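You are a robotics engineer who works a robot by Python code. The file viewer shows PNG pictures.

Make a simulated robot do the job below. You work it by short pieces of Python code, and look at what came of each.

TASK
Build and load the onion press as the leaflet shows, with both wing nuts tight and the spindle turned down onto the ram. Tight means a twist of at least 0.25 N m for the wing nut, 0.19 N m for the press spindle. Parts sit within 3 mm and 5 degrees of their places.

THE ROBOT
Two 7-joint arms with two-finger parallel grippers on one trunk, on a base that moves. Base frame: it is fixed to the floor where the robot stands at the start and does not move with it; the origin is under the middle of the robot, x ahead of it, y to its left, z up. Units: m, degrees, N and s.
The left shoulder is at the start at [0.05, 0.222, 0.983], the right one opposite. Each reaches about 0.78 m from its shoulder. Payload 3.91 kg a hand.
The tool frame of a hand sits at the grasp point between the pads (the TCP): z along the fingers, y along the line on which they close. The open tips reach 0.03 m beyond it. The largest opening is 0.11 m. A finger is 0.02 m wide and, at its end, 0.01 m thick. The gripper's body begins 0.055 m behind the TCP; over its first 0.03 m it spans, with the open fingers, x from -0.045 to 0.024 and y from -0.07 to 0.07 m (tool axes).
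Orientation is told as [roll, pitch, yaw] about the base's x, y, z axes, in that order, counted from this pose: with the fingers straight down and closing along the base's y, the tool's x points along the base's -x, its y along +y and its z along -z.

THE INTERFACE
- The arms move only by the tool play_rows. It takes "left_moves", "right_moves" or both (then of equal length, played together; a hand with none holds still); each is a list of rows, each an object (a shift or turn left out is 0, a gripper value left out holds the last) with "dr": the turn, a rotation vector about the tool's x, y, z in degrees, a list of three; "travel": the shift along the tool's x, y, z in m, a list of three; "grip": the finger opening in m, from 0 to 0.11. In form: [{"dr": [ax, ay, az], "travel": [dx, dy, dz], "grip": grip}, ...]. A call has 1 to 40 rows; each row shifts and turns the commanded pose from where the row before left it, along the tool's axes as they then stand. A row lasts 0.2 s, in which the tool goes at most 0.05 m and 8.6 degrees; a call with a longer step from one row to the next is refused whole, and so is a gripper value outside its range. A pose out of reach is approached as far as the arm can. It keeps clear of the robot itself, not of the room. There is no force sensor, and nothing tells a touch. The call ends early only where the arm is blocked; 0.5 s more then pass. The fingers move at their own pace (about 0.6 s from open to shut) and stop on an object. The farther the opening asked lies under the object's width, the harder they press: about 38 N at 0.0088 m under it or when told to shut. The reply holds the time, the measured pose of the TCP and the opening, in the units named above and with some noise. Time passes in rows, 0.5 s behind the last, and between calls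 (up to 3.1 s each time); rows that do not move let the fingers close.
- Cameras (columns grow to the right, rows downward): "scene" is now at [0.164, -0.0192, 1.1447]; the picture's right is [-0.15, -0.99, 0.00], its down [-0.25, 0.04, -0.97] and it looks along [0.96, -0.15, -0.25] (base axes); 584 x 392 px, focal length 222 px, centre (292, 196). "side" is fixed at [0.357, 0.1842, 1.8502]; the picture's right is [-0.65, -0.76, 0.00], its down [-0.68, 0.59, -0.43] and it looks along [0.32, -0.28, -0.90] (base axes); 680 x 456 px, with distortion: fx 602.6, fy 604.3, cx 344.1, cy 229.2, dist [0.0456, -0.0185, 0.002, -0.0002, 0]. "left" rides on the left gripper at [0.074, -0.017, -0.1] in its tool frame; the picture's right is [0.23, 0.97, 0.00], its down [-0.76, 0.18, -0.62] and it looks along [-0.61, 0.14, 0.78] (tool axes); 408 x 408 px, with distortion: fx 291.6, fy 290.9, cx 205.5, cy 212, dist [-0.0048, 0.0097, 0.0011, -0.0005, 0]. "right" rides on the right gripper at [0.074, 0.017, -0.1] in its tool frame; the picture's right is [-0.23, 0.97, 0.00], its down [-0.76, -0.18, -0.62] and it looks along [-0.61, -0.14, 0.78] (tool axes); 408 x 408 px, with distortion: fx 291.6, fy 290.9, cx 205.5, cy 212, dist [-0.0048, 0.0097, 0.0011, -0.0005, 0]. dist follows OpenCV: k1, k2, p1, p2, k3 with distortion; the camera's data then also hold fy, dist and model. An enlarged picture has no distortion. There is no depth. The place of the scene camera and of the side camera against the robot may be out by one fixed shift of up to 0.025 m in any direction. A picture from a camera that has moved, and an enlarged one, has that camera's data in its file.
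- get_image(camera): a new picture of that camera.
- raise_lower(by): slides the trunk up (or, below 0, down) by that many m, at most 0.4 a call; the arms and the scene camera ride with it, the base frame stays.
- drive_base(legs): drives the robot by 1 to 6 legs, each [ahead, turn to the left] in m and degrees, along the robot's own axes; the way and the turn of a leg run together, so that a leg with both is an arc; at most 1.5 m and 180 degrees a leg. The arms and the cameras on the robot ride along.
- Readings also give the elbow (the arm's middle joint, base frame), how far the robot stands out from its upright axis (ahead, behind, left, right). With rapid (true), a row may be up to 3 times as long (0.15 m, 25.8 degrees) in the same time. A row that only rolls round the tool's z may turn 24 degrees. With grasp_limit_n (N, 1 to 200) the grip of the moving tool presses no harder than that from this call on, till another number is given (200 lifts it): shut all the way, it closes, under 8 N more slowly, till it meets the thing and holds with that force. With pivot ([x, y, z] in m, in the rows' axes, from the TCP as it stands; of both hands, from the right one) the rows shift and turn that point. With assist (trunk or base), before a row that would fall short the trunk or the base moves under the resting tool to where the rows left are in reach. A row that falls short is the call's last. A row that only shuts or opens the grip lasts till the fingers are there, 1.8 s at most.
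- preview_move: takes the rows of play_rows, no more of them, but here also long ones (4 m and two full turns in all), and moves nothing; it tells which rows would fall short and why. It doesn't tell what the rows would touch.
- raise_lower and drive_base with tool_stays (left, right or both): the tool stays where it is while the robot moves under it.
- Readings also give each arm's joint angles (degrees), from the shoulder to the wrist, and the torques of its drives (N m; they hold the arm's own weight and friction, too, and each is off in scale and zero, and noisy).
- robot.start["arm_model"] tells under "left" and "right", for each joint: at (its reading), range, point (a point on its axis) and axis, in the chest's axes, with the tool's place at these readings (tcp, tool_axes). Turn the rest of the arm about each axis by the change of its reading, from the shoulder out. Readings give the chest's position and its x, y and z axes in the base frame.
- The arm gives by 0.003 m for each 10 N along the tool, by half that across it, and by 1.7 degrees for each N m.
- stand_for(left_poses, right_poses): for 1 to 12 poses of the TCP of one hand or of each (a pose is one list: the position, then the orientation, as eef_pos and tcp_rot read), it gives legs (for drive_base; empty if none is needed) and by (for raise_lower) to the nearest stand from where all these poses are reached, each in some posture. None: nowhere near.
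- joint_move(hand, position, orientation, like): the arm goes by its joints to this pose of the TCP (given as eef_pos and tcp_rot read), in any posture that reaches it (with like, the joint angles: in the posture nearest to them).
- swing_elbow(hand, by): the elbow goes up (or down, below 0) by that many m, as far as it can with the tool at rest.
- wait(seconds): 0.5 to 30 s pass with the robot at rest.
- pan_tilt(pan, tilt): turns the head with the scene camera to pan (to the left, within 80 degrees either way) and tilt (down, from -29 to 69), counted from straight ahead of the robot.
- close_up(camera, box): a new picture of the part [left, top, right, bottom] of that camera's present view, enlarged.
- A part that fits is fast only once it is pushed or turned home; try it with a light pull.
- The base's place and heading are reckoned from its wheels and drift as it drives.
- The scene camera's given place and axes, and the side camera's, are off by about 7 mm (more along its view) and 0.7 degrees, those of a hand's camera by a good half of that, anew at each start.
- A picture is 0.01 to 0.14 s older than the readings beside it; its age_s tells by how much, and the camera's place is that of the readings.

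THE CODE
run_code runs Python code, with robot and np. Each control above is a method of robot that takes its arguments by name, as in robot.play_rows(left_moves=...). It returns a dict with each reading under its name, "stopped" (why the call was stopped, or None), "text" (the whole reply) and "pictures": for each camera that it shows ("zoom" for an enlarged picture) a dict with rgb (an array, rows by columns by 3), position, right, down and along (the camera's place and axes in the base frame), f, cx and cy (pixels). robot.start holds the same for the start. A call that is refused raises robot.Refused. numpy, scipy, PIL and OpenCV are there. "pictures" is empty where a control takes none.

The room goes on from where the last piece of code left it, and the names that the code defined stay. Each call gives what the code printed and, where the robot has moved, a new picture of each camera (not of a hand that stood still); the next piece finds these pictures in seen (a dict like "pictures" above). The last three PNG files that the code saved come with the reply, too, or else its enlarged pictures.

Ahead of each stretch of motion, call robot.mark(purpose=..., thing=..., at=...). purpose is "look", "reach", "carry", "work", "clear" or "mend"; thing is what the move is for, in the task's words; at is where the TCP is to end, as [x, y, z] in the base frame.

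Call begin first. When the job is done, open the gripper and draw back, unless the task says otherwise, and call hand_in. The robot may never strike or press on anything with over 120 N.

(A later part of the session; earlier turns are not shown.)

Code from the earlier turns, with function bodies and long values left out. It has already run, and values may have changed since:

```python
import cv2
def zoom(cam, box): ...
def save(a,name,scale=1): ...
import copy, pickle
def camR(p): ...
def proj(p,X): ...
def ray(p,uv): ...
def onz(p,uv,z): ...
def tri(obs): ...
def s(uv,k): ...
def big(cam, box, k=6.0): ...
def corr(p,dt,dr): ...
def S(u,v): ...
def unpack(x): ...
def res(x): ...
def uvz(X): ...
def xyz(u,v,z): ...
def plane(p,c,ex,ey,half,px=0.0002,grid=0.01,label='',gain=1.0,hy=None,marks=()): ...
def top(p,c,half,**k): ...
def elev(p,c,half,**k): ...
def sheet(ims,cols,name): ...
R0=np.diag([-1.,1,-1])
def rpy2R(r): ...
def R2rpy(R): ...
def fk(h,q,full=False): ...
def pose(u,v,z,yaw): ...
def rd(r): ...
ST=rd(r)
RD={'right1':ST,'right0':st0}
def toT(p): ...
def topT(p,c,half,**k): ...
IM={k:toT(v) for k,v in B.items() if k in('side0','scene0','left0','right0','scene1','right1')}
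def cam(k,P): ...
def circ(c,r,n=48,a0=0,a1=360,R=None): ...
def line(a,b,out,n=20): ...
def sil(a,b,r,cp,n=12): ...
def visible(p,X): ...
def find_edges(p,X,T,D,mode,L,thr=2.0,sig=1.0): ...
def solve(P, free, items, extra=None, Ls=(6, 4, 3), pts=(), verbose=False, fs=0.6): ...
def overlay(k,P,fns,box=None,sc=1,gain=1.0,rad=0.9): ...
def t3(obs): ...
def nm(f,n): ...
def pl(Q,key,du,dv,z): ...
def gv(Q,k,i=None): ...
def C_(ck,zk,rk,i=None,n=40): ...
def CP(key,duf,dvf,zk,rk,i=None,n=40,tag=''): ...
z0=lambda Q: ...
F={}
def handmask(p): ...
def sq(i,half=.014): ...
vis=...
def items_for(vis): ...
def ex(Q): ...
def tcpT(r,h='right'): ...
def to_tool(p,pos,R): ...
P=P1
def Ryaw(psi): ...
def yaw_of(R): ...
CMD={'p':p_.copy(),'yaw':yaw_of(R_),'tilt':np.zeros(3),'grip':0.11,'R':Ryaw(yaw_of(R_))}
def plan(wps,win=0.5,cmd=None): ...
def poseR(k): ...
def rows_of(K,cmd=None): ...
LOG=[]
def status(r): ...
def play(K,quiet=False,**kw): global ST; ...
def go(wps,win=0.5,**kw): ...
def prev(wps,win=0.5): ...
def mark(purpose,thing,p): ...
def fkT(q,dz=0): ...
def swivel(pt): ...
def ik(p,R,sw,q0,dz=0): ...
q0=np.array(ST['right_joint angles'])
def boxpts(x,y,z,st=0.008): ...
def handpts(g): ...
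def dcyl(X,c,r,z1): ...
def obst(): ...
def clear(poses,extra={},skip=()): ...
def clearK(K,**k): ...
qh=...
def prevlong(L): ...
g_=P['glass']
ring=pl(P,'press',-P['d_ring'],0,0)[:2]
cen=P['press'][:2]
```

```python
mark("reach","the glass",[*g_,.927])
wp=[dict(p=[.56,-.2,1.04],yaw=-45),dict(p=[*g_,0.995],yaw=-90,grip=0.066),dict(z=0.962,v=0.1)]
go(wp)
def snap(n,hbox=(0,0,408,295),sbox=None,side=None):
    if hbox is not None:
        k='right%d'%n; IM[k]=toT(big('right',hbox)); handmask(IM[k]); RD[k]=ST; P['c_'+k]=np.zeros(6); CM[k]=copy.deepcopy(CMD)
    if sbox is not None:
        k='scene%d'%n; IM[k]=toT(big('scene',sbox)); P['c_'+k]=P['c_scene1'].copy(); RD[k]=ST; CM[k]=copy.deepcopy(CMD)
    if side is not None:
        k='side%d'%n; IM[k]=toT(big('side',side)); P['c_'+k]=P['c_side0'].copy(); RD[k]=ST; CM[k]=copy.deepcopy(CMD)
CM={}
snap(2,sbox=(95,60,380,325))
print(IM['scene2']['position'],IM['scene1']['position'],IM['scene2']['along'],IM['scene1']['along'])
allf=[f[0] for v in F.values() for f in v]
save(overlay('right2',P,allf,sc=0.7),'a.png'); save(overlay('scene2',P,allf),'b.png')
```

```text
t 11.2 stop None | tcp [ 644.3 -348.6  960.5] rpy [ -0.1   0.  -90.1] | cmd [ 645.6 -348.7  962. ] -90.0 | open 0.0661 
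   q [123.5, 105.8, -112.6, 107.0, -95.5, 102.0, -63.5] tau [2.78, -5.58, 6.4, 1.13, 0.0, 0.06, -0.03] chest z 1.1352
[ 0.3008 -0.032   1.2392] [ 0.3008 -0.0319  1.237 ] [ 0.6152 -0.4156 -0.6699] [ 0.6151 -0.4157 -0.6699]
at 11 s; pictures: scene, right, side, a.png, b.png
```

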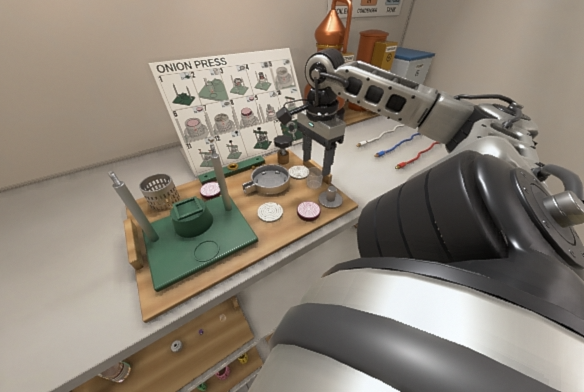

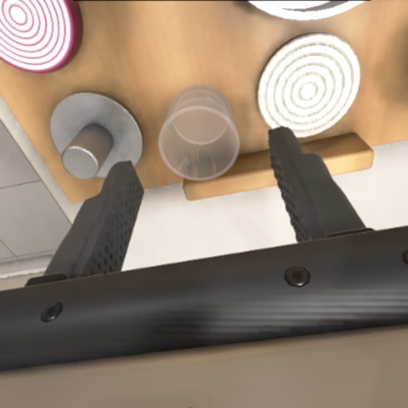

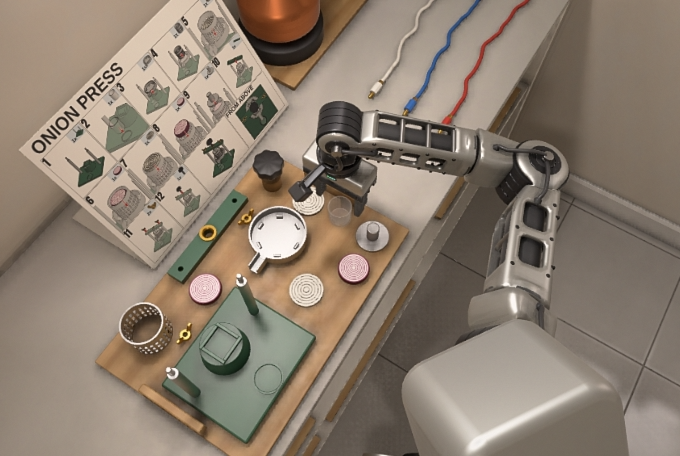

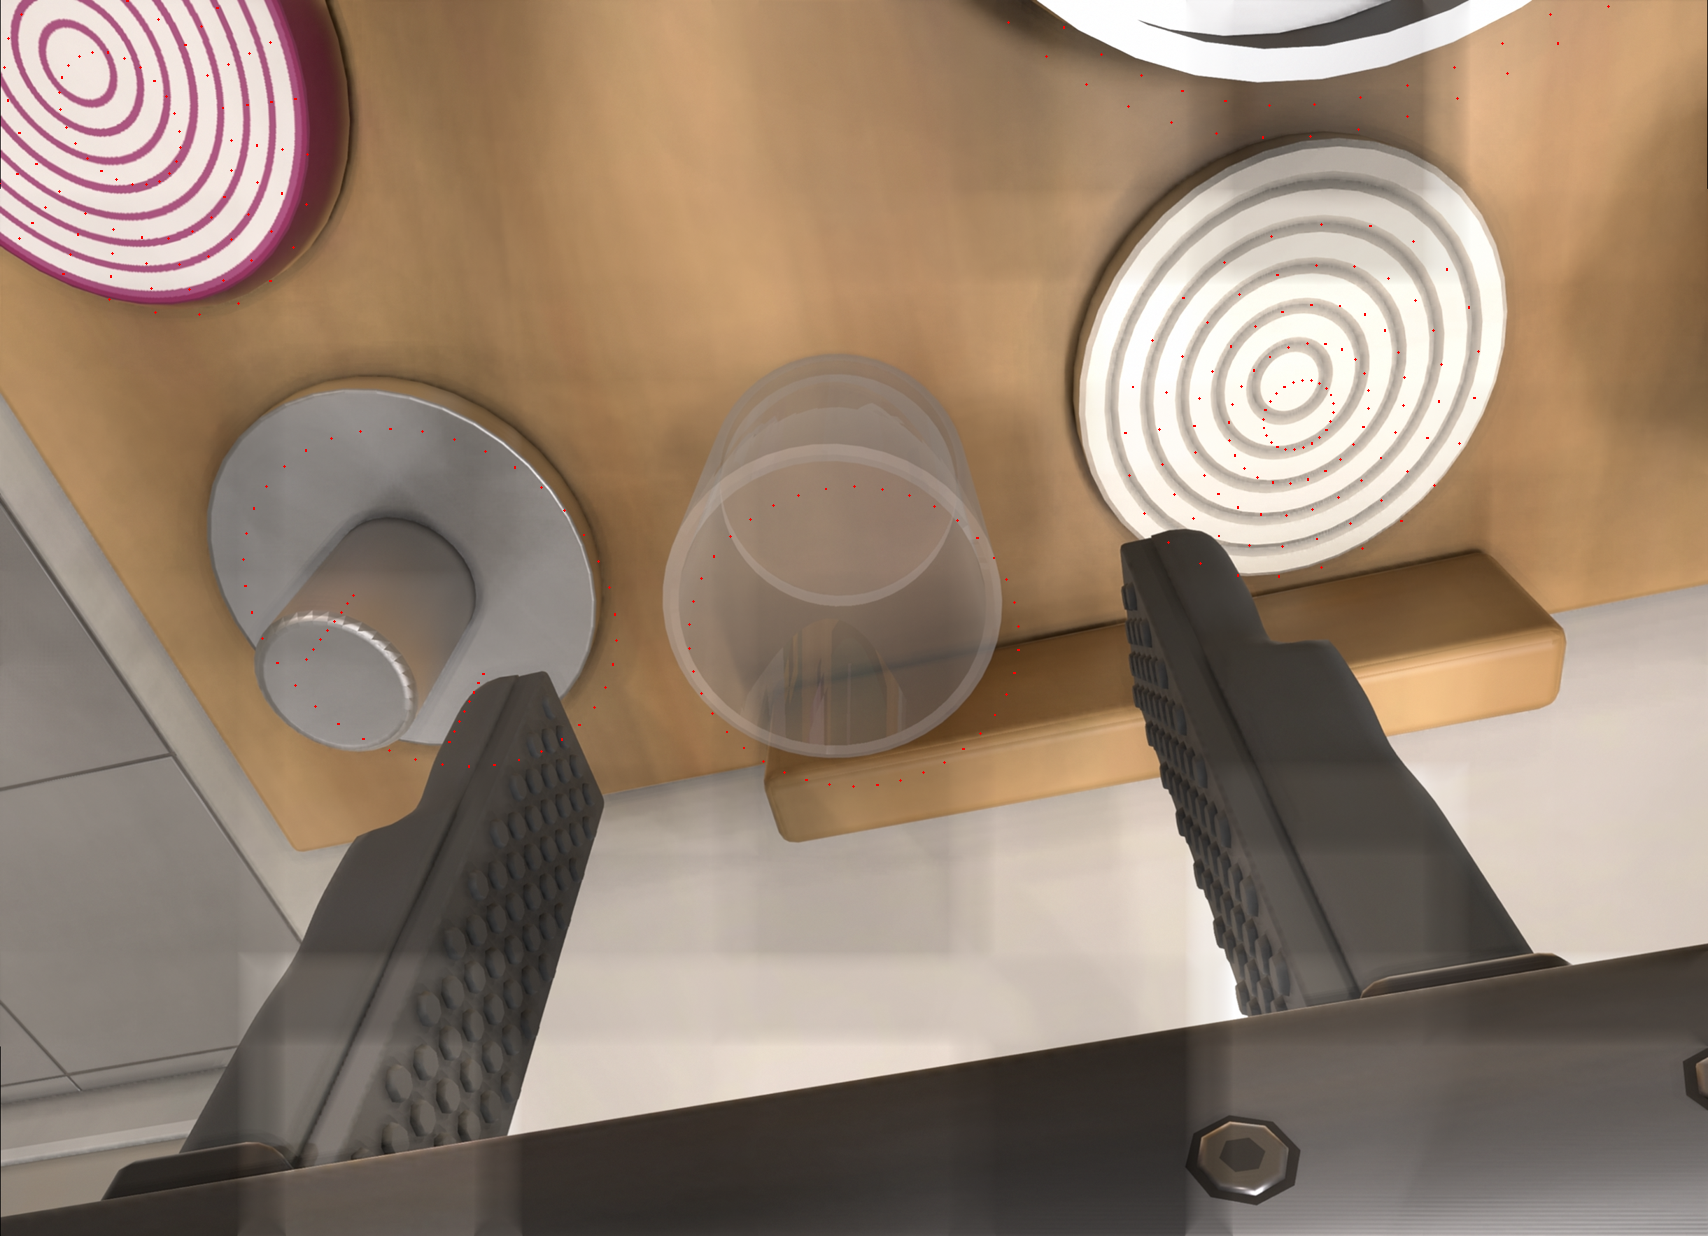

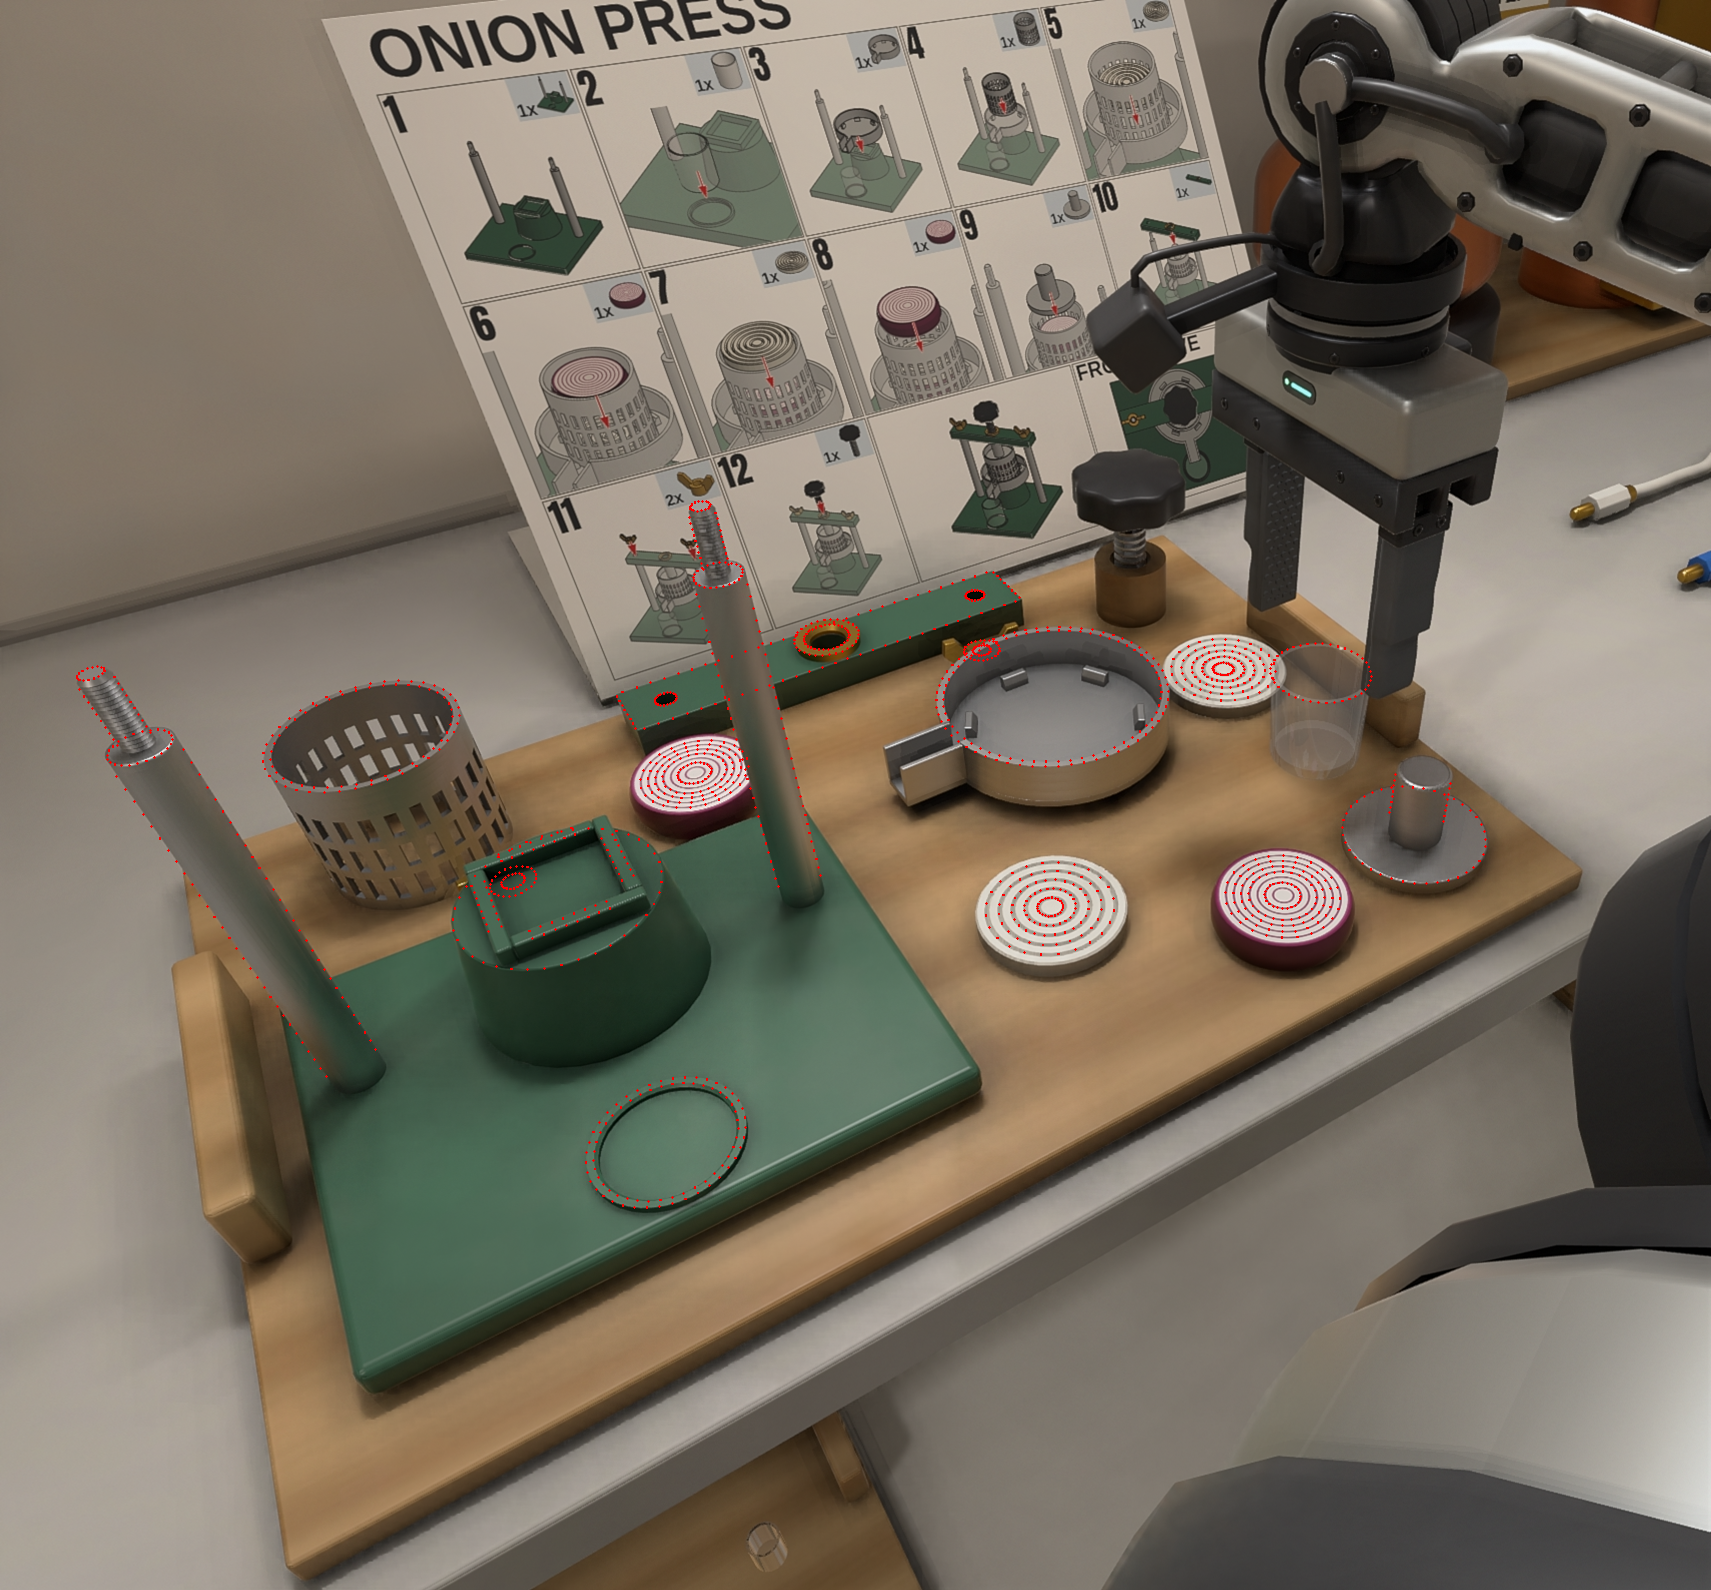

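```python
def D(u,v,s_=0.7): return np.array([(u+.5)/s_-.5,(v+.5)/s_-.5])
pts=[('right2',lambda Q:[*Q['matB'],Q['z_mat']],D(1291,381),2),('right2',lambda Q:[*Q['onionB'],Q['z_on']],D(77,62),2),('right2',lambda Q:[*Q['ram'],.9115],D(333,681),5),('right2',lambda Q:[*Q['glass'],Q['z_gl']],D(832,600),10)]
P,info=solve(P,['c_right2'],[],lambda Q:[Q['c_right2'][:3]/.01,Q['c_right2'][3:]/.01],Ls=(0,0),pts=pts); print(P['c_right2'])
vis['right2']=['matB','onionB','ram','glass','pan']
P,info=solve(P,['c_right2'],items_for({'right2':vis['right2']}),None,Ls=(10,6,3),verbose=True); print(P['c_right2'],info['sd'])
vis['scene2']=vis['scene1']
P,info=solve(P,['c_scene2'],items_for({'scene2':vis['scene2']}),None,Ls=(5,3)); print(P['c_scene2'],P['c_scene1'],info['sd'])
snap(2,None,None,side=(280,140,393,230))
vis['side2']=['matB','ram','glass','pan']
save(overlay('right2',P,allf,sc=0.7),'a.png')
save(overlay('scene2',P,[],(1200,420,1500,760),4,gain=1.6),'b.png'); save(overlay('side2',P,allf,None,2,gain=1.4),'c.png')
```

```text
[ 0.002  -0.0067 -0.001   0.0039  0.0046  0.0044]
right2 matB:r_mat0 23 inl 0.83 med -0.18
right2 matB:r_mat1 23 inl 0.74 med 0.08
right2 matB:r_mat2 24 inl 0.71 med -0.02
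right2 matB:r_mat3 23 inl 0.70 med -0.11
right2 matB:r_mat4 22 inl 0.64 med -0.02
right2 onionB:r_on1 18 inl 0.61 med 0.04
right2 onionB:r_on3 12 inl 0.58 med 0.72
right2 onionB:r_on4 10 inl 0.60 med 0.03
right2 onionB:r_on5 10 inl 0.70 med 0.02
right2 onionB:r_on6 10 inl 0.70 med 0.23
right2 ram:r_ramNone 29 inl 0.45 med 0.13
right2 stem 16 inl 0.69 med 0.20
right2 glass:r_glNone 40 inl 0.68 med -0.25
right2 pan:r_pan0 4 inl 0.00 med 1.95
right2 pan:r_pan1 10 inl 0.20 med 2.16
[ 0.0008 -0.0054 -0.001  -0.0035 -0.0022  0.005 ] {'c_right2': array([0.0002, 0.0002, 0.0001, 0.0013, 0.001 , 0.0003])}
[-0.0079 -0.007   0.0145 -0.0041  0.0045  0.0048] [-0.0079 -0.0071  0.0147 -0.0041  0.0043  0.0048] {'c_scene2': array([0.0001, 0.0002, 0.0002, 0.0002, 0.0003, 0.0003])}
at 11 s; pictures: a.png, b.png, c.png
```

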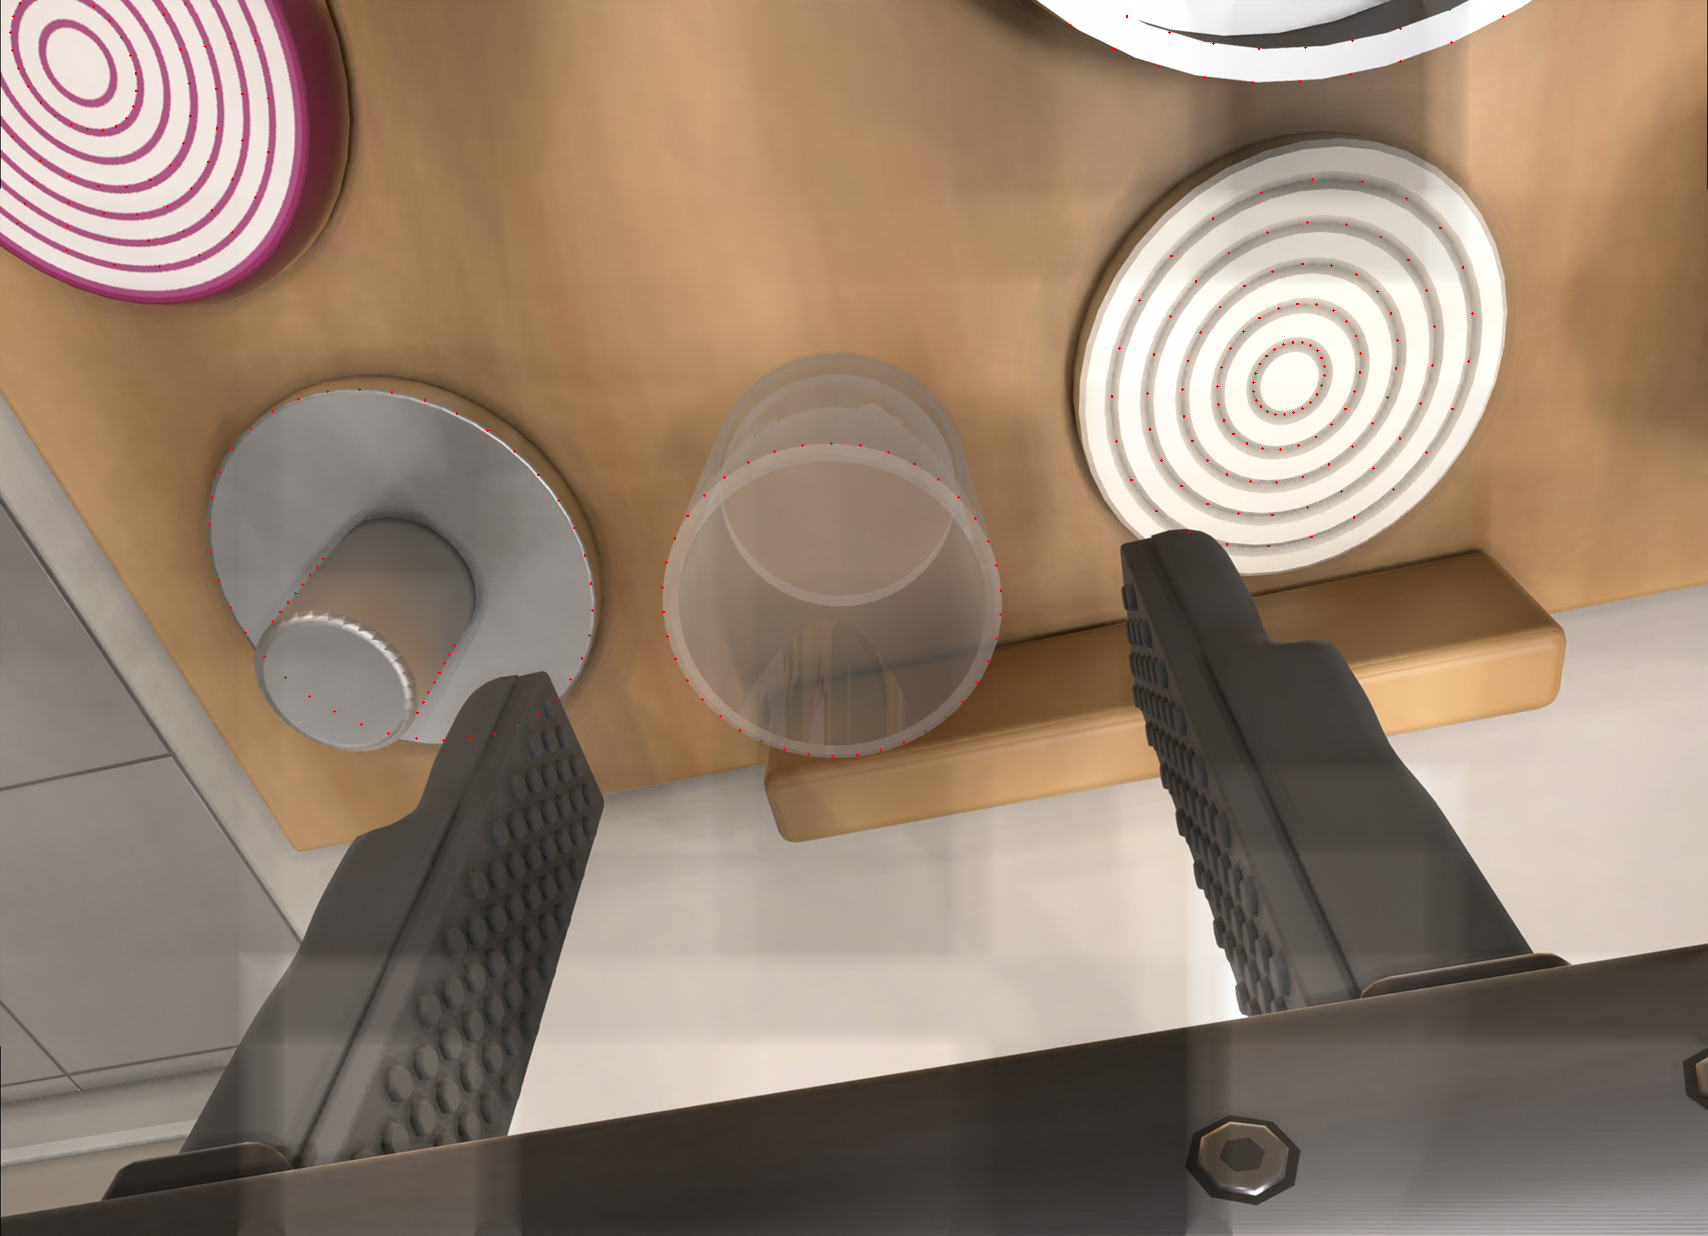

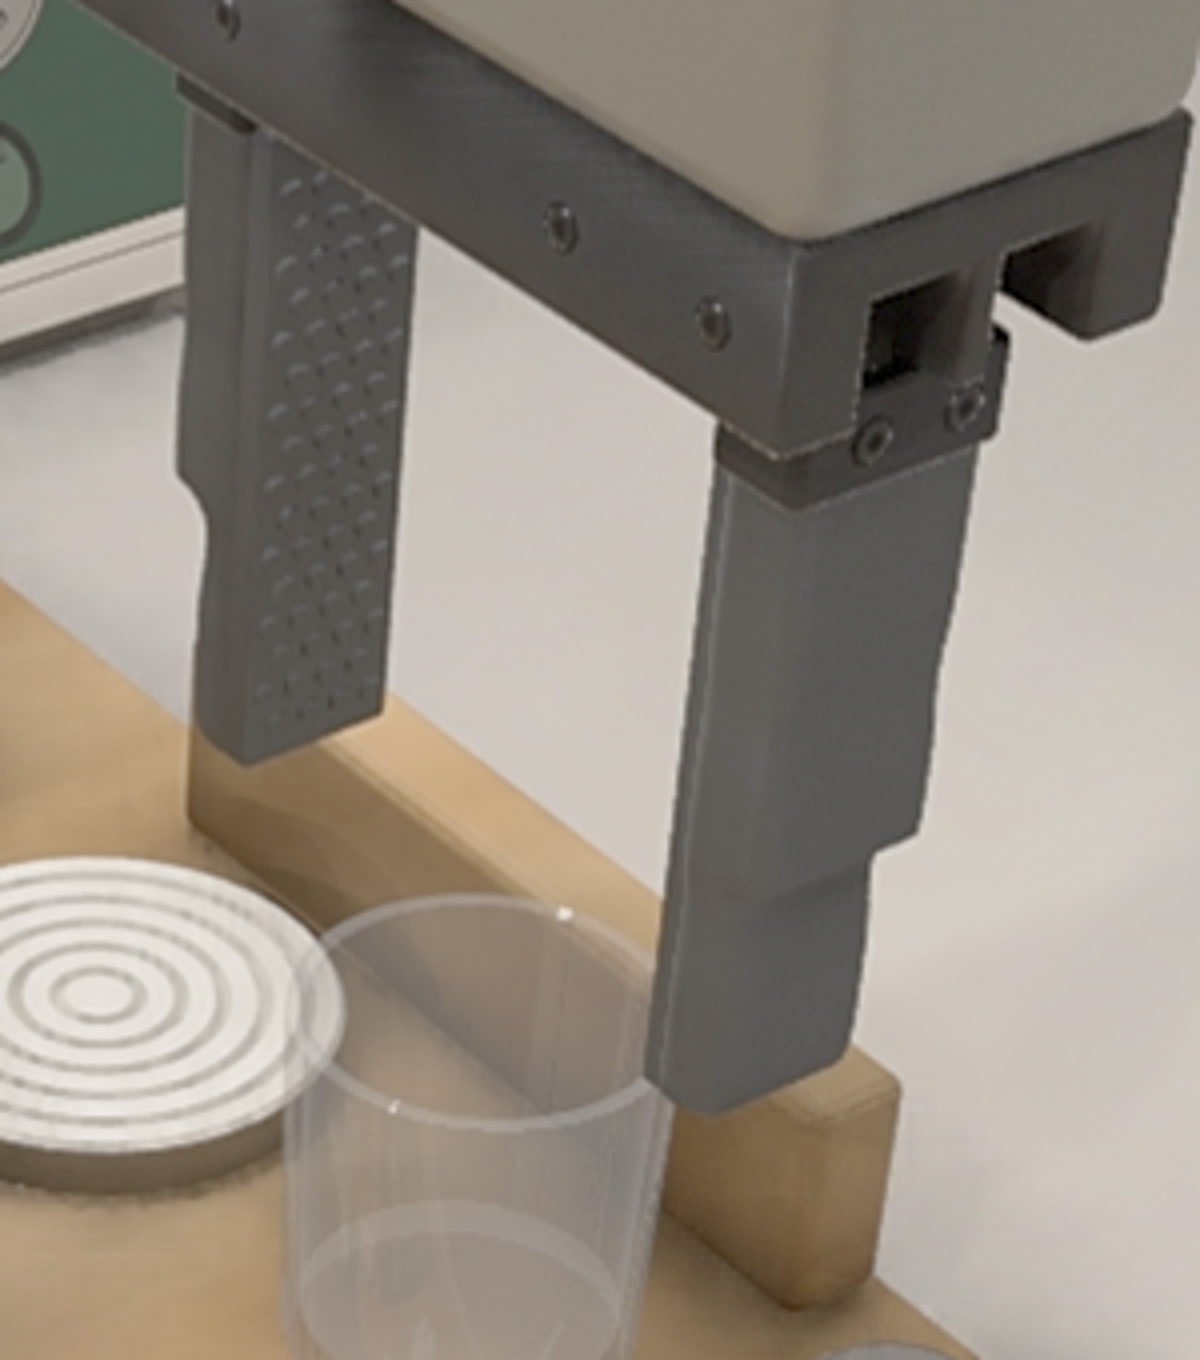

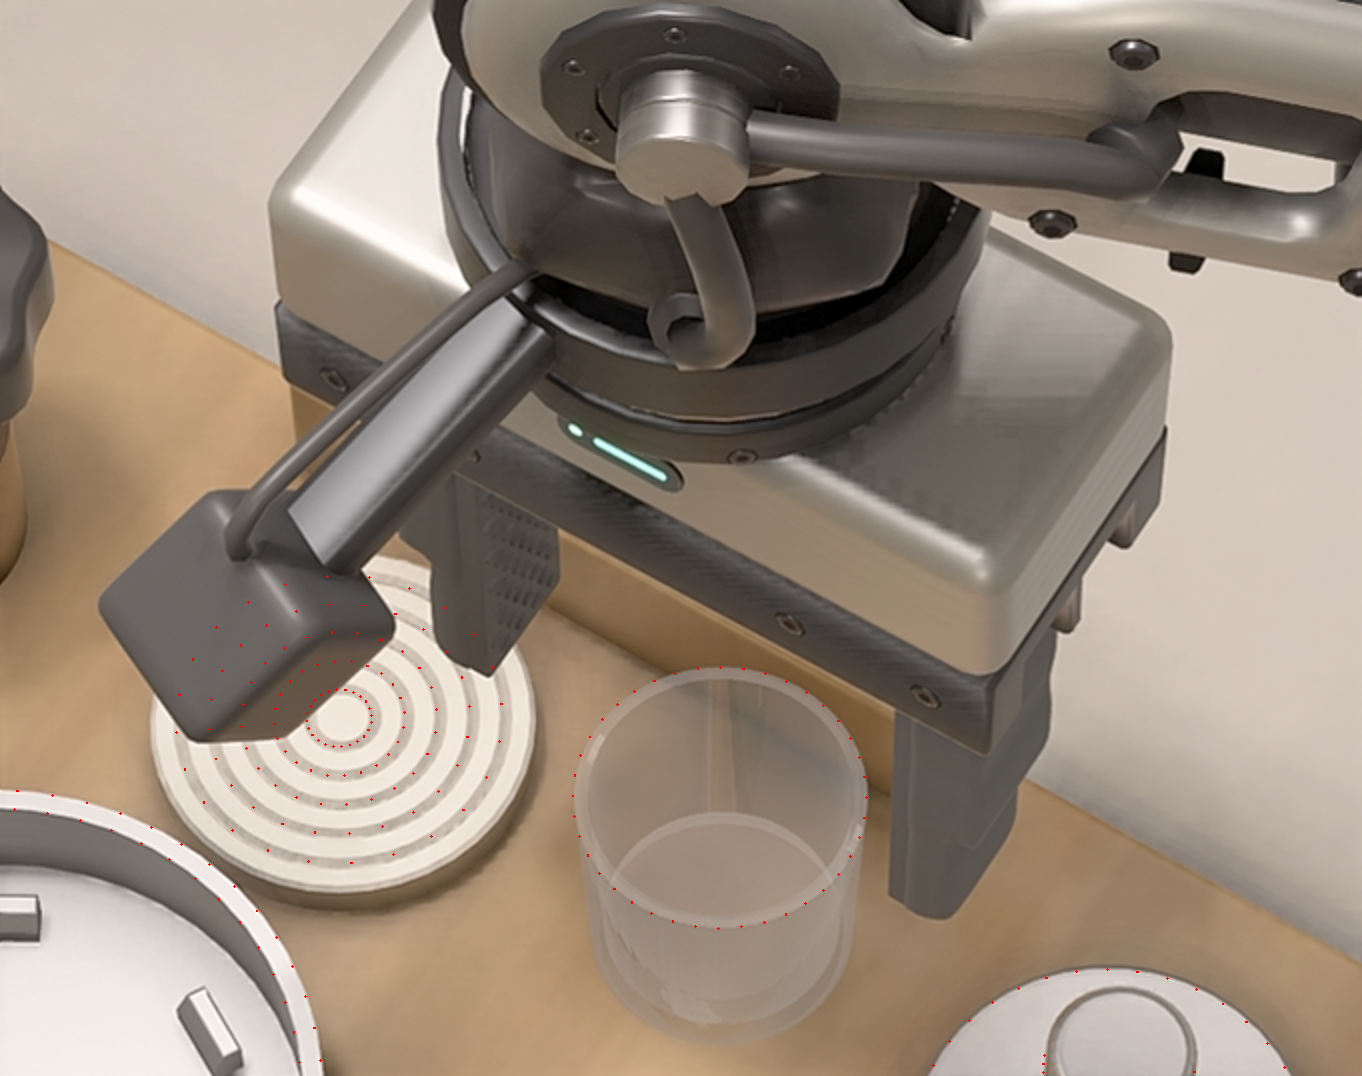

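```python
def Sx(u,v,o,s_): return np.array([(u+.5)/s_-.5+o[0],(v+.5)/s_-.5+o[1]])
o=(1200,420)
A1=t3([('scene2',Sx(247,768,o,4)),('right2',D(1121,544)),('side2',D(488,676,2))])
A2=t3([('scene2',Sx(384,712,o,4)),('right2',D(1131,682))])
B1=t3([('scene2',Sx(646,1075,o,4)),('right2',D(545,671)),('side2',D(889,898,2))])
print(A1,A2,B1); B2=onz(cam('right2',P),D(605,804),B1[0][2]); print(B2)
tipc=(A1[0]+A2[0]+B1[0]+B2)/4; print('tip centre',tipc,'-> tcp',tipc+[0,0,.03],' sep',(A1[0]+A2[0]-B1[0]-B2)/2)
for k in('right0','right1','right2'):
    q=to_tool(IM[k],*tcpT(RD[k])); print(k,q['position']*1000,q['right'],q['along'])
    Rc=camR(IM[k]); print('   err in cam frame',Rc@P['c_'+k][:3]*1000,Rc@P['c_'+k][3:]*1000)
q=to_tool(IM['right2'],CMD['p'],CMD['R']); print('cmd',q['position']*1000,q['right'],q['along'])
q=to_tool(IM['right2'],tipc+[0,0,.03],CMD['R']); print('tips',q['position']*1000)
```

```text
(array([ 0.6808, -0.3416,  0.9303]), [0.0002, 0.0003, 0.0002]) (array([ 0.6799, -0.3592,  0.9314]), [0.0007, 0.0007]) (array([ 0.6124, -0.3415,  0.9312]), [0.0003, 0.0002, 0.0002])
[ 0.6128 -0.3611  0.9312]
tip centre [ 0.6465 -0.3509  0.931 ] -> tcp [ 0.6465 -0.3509  0.961 ]  sep [ 0.0678  0.0009 -0.0003]
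right0 [  72.2374   18.0523 -100.8   ] [-0.2312  0.9729 -0.0005] [-0.6062 -0.1435  0.7822]
   err in cam frame [-5.2096  1.704   0.6705] [ 2.5033 -7.9401  6.2724]
right1 [ 71.991   16.493  -99.1714] [-0.228   0.9737  0.0012] [-0.6066 -0.1431  0.7821]
   err in cam frame [ 1.4354  0.1983 -0.1149] [ 0.0943 -0.6383 -5.7915]
right2 [  72.9286   19.1598 -100.7336] [-0.2274  0.9738 -0.0002] [-0.6075 -0.1417  0.7815]
   err in cam frame [1.9798 3.3042 3.9779] [-2.9419  5.4241 -2.042 ]
cmd [ 73.007   18.2156 -99.2   ] [-0.2291  0.9734  0.0015] [-0.6073 -0.1442  0.7813]
tips [  75.1373   17.3218 -100.1952]
at 11 s; pictures: none, as the robot has not moved
```

```python
GC=np.array([.67,-.15,.95])
P.update(H=np.zeros(6),G=np.zeros(6),t_rc=np.array([.0725,.018,-.1002]),r_rc=np.zeros(3),pad=np.array([.0009,.0095]))
RC0=camR({'right':[-0.2289,0.9735,0.0002],'down':np.cross([-0.6068,-0.1428,0.7819],[-0.2289,0.9735,0.0002]),'along':[-0.6068,-0.1428,0.7819]})  # rows: cam axes in tool frame
def rv(r): return cv2.Rodrigues(np.array(r,float))[0]
def Gapp(Q,p): return GC+rv(Q['G'][3:])@(p-GC)+Q['G'][:3]
def Ginv(Q,p): return GC+rv(Q['G'][3:]).T@(p-GC-Q['G'][:3])
def cam(k,Q):
    p=IM[k]
    if '_R' not in p: p['_R']=camR(p)
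    c=Q['c_'+k]; q=dict(p); R=p['_R']; pos=p['position']
    if k.startswith('right') and k!='right0':
        pos=pos+R.T@Q['H'][:3]; R=rv(Q['H'][3:]).T@R; pos=Gapp(Q,pos); R=R@rv(Q['G'][3:]).T
    R=R@rv(c[3:]).T; q['position']=pos+c[:3]; q['right'],q['down'],q['along']=R; return q
def tool_odom(rep,Q):
    Rc=rep['_R'] if '_R' in rep else camR(rep); R=Rc.T@(RC0@rv(Q['r_rc'])); return rep['position']-R@Q['t_rc'],R
def tool(rep,Q):
    p,R=tool_odom(rep,Q); return Gapp(Q,p),rv(Q['G'][3:])@R
def toolk(k,Q):
    p,R=tool(IM[k],Q); c=Q['c_'+k]; cp=cam(k,Q)['position']; dR=rv(c[3:]); return cp+dR@(p+c[:3]-cp),dR@R
PAIRS=[({k_:IM[k][k_] for k_ in('position','right','down','along')},RD[k]) for k in('right0','right1','right2')]
def pair_res(Q):
    o=[]
    for rep,r in PAIRS:
        if '_R' not in rep: rep['_R']=camR(rep); rep['_t']=tcpT(r)
        p,R=tool_odom(rep,Q); p2,R2=rep['_t']; dR=R@R2.T; o+=[(p-p2)/.0008,np.array([dR[2,1],dR[0,2],dR[1,0]])/np.radians(.1)]
    return o
def tipfn(k,sx,sy):
    g=RD[k]['right_opening']
    def f(Q):
        p,R=toolk(k,Q); return p+R@[sx*Q['pad'][1],sy*(g/2+Q['pad'][0]),.03]
    return f
P['c_right1']=np.zeros(6); P['c_right2']=np.zeros(6); P['H'][:3]=[.002,.002,.002]
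TIPS=[('scene2',tipfn('right2',1,1),Sx(247,768,o,4),1),('right2',tipfn('right2',1,1),D(1121,544),3),('side2',tipfn('right2',1,1),D(488,676,2),1.5),
('scene2',tipfn('right2',-1,1),Sx(384,712,o,4),1),('right2',tipfn('right2',-1,1),D(1131,682),6),
('scene2',tipfn('right2',1,-1),Sx(646,1075,o,4),1),('right2',tipfn('right2',1,-1),D(545,671),3),('side2',tipfn('right2',1,-1),D(889,898,2),1.5),('right2',tipfn('right2',-1,-1),D(605,804),3),
('right1',tipfn('right1',1,-1),np.array([538,834]),3),('right1',tipfn('right1',-1,-1),np.array([636,1018]),3),('right1',tipfn('right1',1,1),np.array([1894,534]),3),('right1',tipfn('right1',-1,1),np.array([1896,762]),6)]
HK=['right1','right2']
def exH(Q): return pair_res(Q)+[Q['H'][:3]/.004,Q['H'][3:]/np.radians(.4),Q['G'][:3]/.01,Q['G'][3:5]/.003,Q['G'][5:]/.01]+[Q['c_'+k][:3]/.0001 for k in HK]+[Q['c_'+k][3:]/.0002 for k in HK]
ipts=pts+[('right1',lambda Q:[*Q['matA'],Q['z_mat']],np.array([176,419]),1),('right1',lambda Q:pl(Q,'press',0,Q['half'],Q['z_stud']),np.array([1080,1219]),1),('right1',lambda Q:pl(Q,'bar',0,-Q['half'],Q['z_bar']),np.array([33,1060]),1),('right1',lambda Q:[*Q['nutA'],Q['z_hub']],np.array([864,970]),1)]
FH=['H','G','t_rc','r_rc','pad']
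P,info=solve(P,FH,[],exH,Ls=(0,0),pts=TIPS+ipts)
P,info=solve(P,FH+['c_'+k for k in HK],items_for({k:vis[k] for k in HK}),exH,Ls=(6,4,3),pts=TIPS)
for k in FH+['c_'+k for k in HK]: print(k,P[k]*1000,'+-',info['sd'][k]*1000)
print([np.round(proj(cam(k,P),fn(P))[0]-uv,1) for k,fn,uv,sg in TIPS])
for k in HK:
    r=np.concatenate([r for m,r in zip(info['M'],info['r']) if m[0]==k]); print(k,len(r),np.median(abs(r)).round(2))
p,R=toolk('right2',P); print(p,R2rpy(R),tool_odom(IM['right2'],P)[0])
```

```text
H [ 3.9711  2.6115  2.545  -1.0116 -5.9238  0.3017] +- [0.1471 0.4432 0.5209 1.0123 1.0174 1.2611]
G [-1.9917 -1.3713  0.1248  0.1613  0.8796  7.9173] +- [0.1305 0.3351 0.5568 0.559  0.9634 1.5521]
t_rc [  73.7856   16.4288 -100.2483] +- [0.3275 0.2915 0.4646]
r_rc [ 0.0903 -0.2683 -0.3828] +- [0.9792 1.0055 0.9535]
pad [1.1634 9.751 ] +- [0.1291 0.1102]
c_right1 [-0.0138  0.0582  0.0808 -0.0138 -0.0146  0.071 ] +- [0.0996 0.0993 0.0936 0.1974 0.1995 0.1804]
c_right2 [ 0.0136 -0.0583 -0.0808 -0.0279 -0.0405 -0.0324] +- [0.0996 0.0993 0.0936 0.1995 0.1978 0.1804]
[array([-1.4, -1. ]), array([-2. , -0.4]), array([-0.7,  0.4]), array([-0.3, -0.6]), array([ 7.7, 17.6]), array([-0. ,  0.2]), array([-1.5, -0.5]), array([ 0.2, -1.6]), array([-3. , -2.8]), array([-1.4, -0.4]), array([ 0.8, -4.4]), array([-3.3,  0.9]), array([-4.6, -1.7])]
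right1 724 0.2
right2 246 0.66
[ 0.6468 -0.3512  0.9611] [ -0.1408  -0.0428 -89.538 ] [ 0.6472 -0.3496  0.961 ]
at 11 s; pictures: none, as the robot has not moved
```

```python
TIPS.pop(4)
def actual(show=True):
    q=toT(robot.get_image(camera='right')['pictures']['right']); rep={k_:q[k_] for k_ in('position','right','down','along')}
    if not(PAIRS and PAIRS[-1][1] is ST): PAIRS.append((rep,ST))
    p,R=tool(rep,P); e=R2rpy(R); e[2]=(e[2]-CMD['yaw']+180)%360-180+CMD['yaw']
    ERR.append((CMD['p'].copy(),CMD['yaw'],p-CMD['p'],e-[0,0,CMD['yaw']]))
    if show: print('   actual',np.round(p*1000,2),e.round(2),' err',np.round((p-CMD['p'])*1000,2),round(e[2]-CMD['yaw'],2))
    return p,R
ERR=[]
CMD.update(p=np.array([.6468,-.3512,.9611]),yaw=-89.54,R=Ryaw(-89.54))
def grip(g,limit=None,n=1):
    global ST
    kw={} if limit is None else {'grasp_limit_n':limit}
    r=robot.play_rows(right_moves=[{'grip':g}]+[{}]*(n-1),**kw); CMD['grip']=g; ST=rd(r); LOG.append((copy.deepcopy(CMD),ST)); status(r); return r
go([dict(p=[*g_,0.95],v=0.06),dict(z=0.9286,v=0.06)],win=0.4); actual()
grip(0.0,12); actual()
```

```text
t 12.5 stop None | tcp [ 644.4 -345.4  928.8] rpy [ -0.1   0.  -90.1] | cmd [ 645.6 -348.7  928.6] -89.5 | open 0.0661 
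   q [120.4, 106.5, -116.1, 107.7, -96.9, 95.7, -63.2] tau [2.28, -4.92, 6.15, 0.83, -0.12, -0.08, -0.08] chest z 1.1352
   actual [ 646.45 -347.81  929.19] [ -0.15   0.02 -89.48]  err [0.87 0.92 0.59] 0.06
t 14.5 stop None | tcp [ 644.3 -345.6  928.7] rpy [ -0.1   0.  -90.1] | cmd [ 645.6 -348.7  928.6] -89.5 | open 0.0422 
   q [120.3, 106.5, -116.1, 107.7, -96.9, 95.7, -63.2] tau [2.77, -5.4, 6.2, 0.78, -0.04, 0.02, -0.02] chest z 1.1352
   actual [ 646.46 -348.04  929.09] [ -0.15   0.01 -89.5 ]  err [0.89 0.69 0.49] 0.04
at 15 s; pictures: scene, right, side
```

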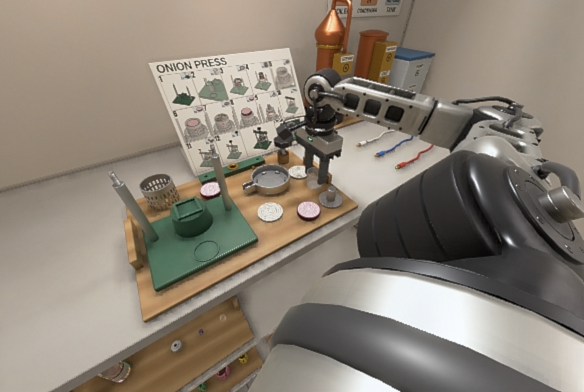

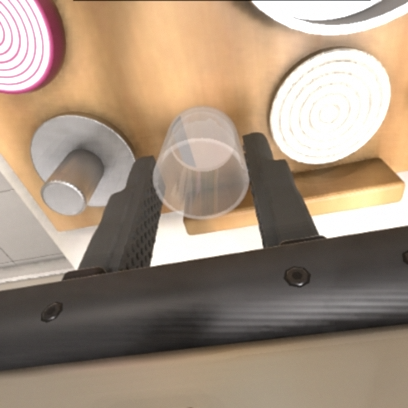

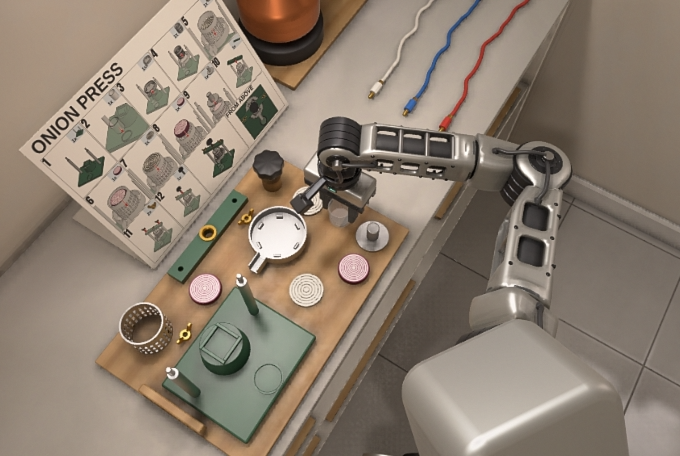

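```python
snap(3,hbox=(0,0,408,260))
# held-part model: pose in the tool frame (offset xyz of the part's reference point, small rotation vector in the part's upright frame)
def held(Q,k,name):
    p,R=toolk(k,Q); h=Q['h_'+name]; return p+R@h[:3], R@R0@rv([h[3],h[4],0])@rv([0,0,h[5]])
def HC(k,name,r,dz=0,n=40,off=(0,0),a0=0,a1=360):
    def f(Q,cp):
        c,R=held(Q,k,name); return circ(c+R@[off[0],off[1],dz(Q) if callable(dz) else dz],r(Q) if callable(r) else r,n,a0,a1,R=R)
    return nm(f,'held '+name)
def set_held(name,pw,yaw_w=0,k=None):
    p,R=toolk(k,P) if k else actual(False); P['h_'+name]=np.r_[R.T@(np.array(pw)-p),0,0,np.radians((yaw_w-yaw_of(R)+180)%360-180)]
set_held('glass',[*P['glass'],P['z_gl']],k='right3'); print(P['h_glass']*1000)
vis['right3']=['matB','onionB','ram','pan']; HK.append('right3')
P,info=solve(P,['c_right3'],items_for({'right3':vis['right3']}),lambda Q:[Q['c_right3'][:3]/.0005,Q['c_right3'][3:]/.001],Ls=(10,6,3)); print(P['c_right3']*1000)
P['h_glass'][1]=0
P,info=solve(P,['h_glass'],[('right3',HC('right3','glass',P['r_gl'],n=80),'-',.7)],lambda Q:[Q['h_glass'][3:]/.01],Ls=(12,8,4),verbose=True); print(P['h_glass']*1000,info['sd'])
save(overlay('right3',P,allf+[HC('right3','glass',P['r_gl'],n=80)],sc=0.6),'a.png')
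ring=pl(P,'press',-P['d_ring'],0,0)[:2]
wp=[dict(z=1.0,v=0.12),dict(p=[.578,-.19,1.015]),dict(p=[*ring,1.005]),dict(z=.956,v=.08)]
print(clearK(plan(wp))); prev(wp)
```

```text
[  -0.6867   -0.8608   12.5009    0.        0.     1562.0041]
[-0.6408 -0.3575 -0.3635  0.0858  0.6349  0.733 ]
[ 68.292   19.1917 -98.1907  -0.       0.       0.    ] {'h_glass': array([0.1 , 0.1 , 0.1 , 0.01, 0.01, 0.01])}
{'postL': 42, 'studL': 44, 'postR': 29, 'studR': 15, 'ped': 31}
17 rows; every row is in reach
at 15 s; pictures: scene, side, a.png
```

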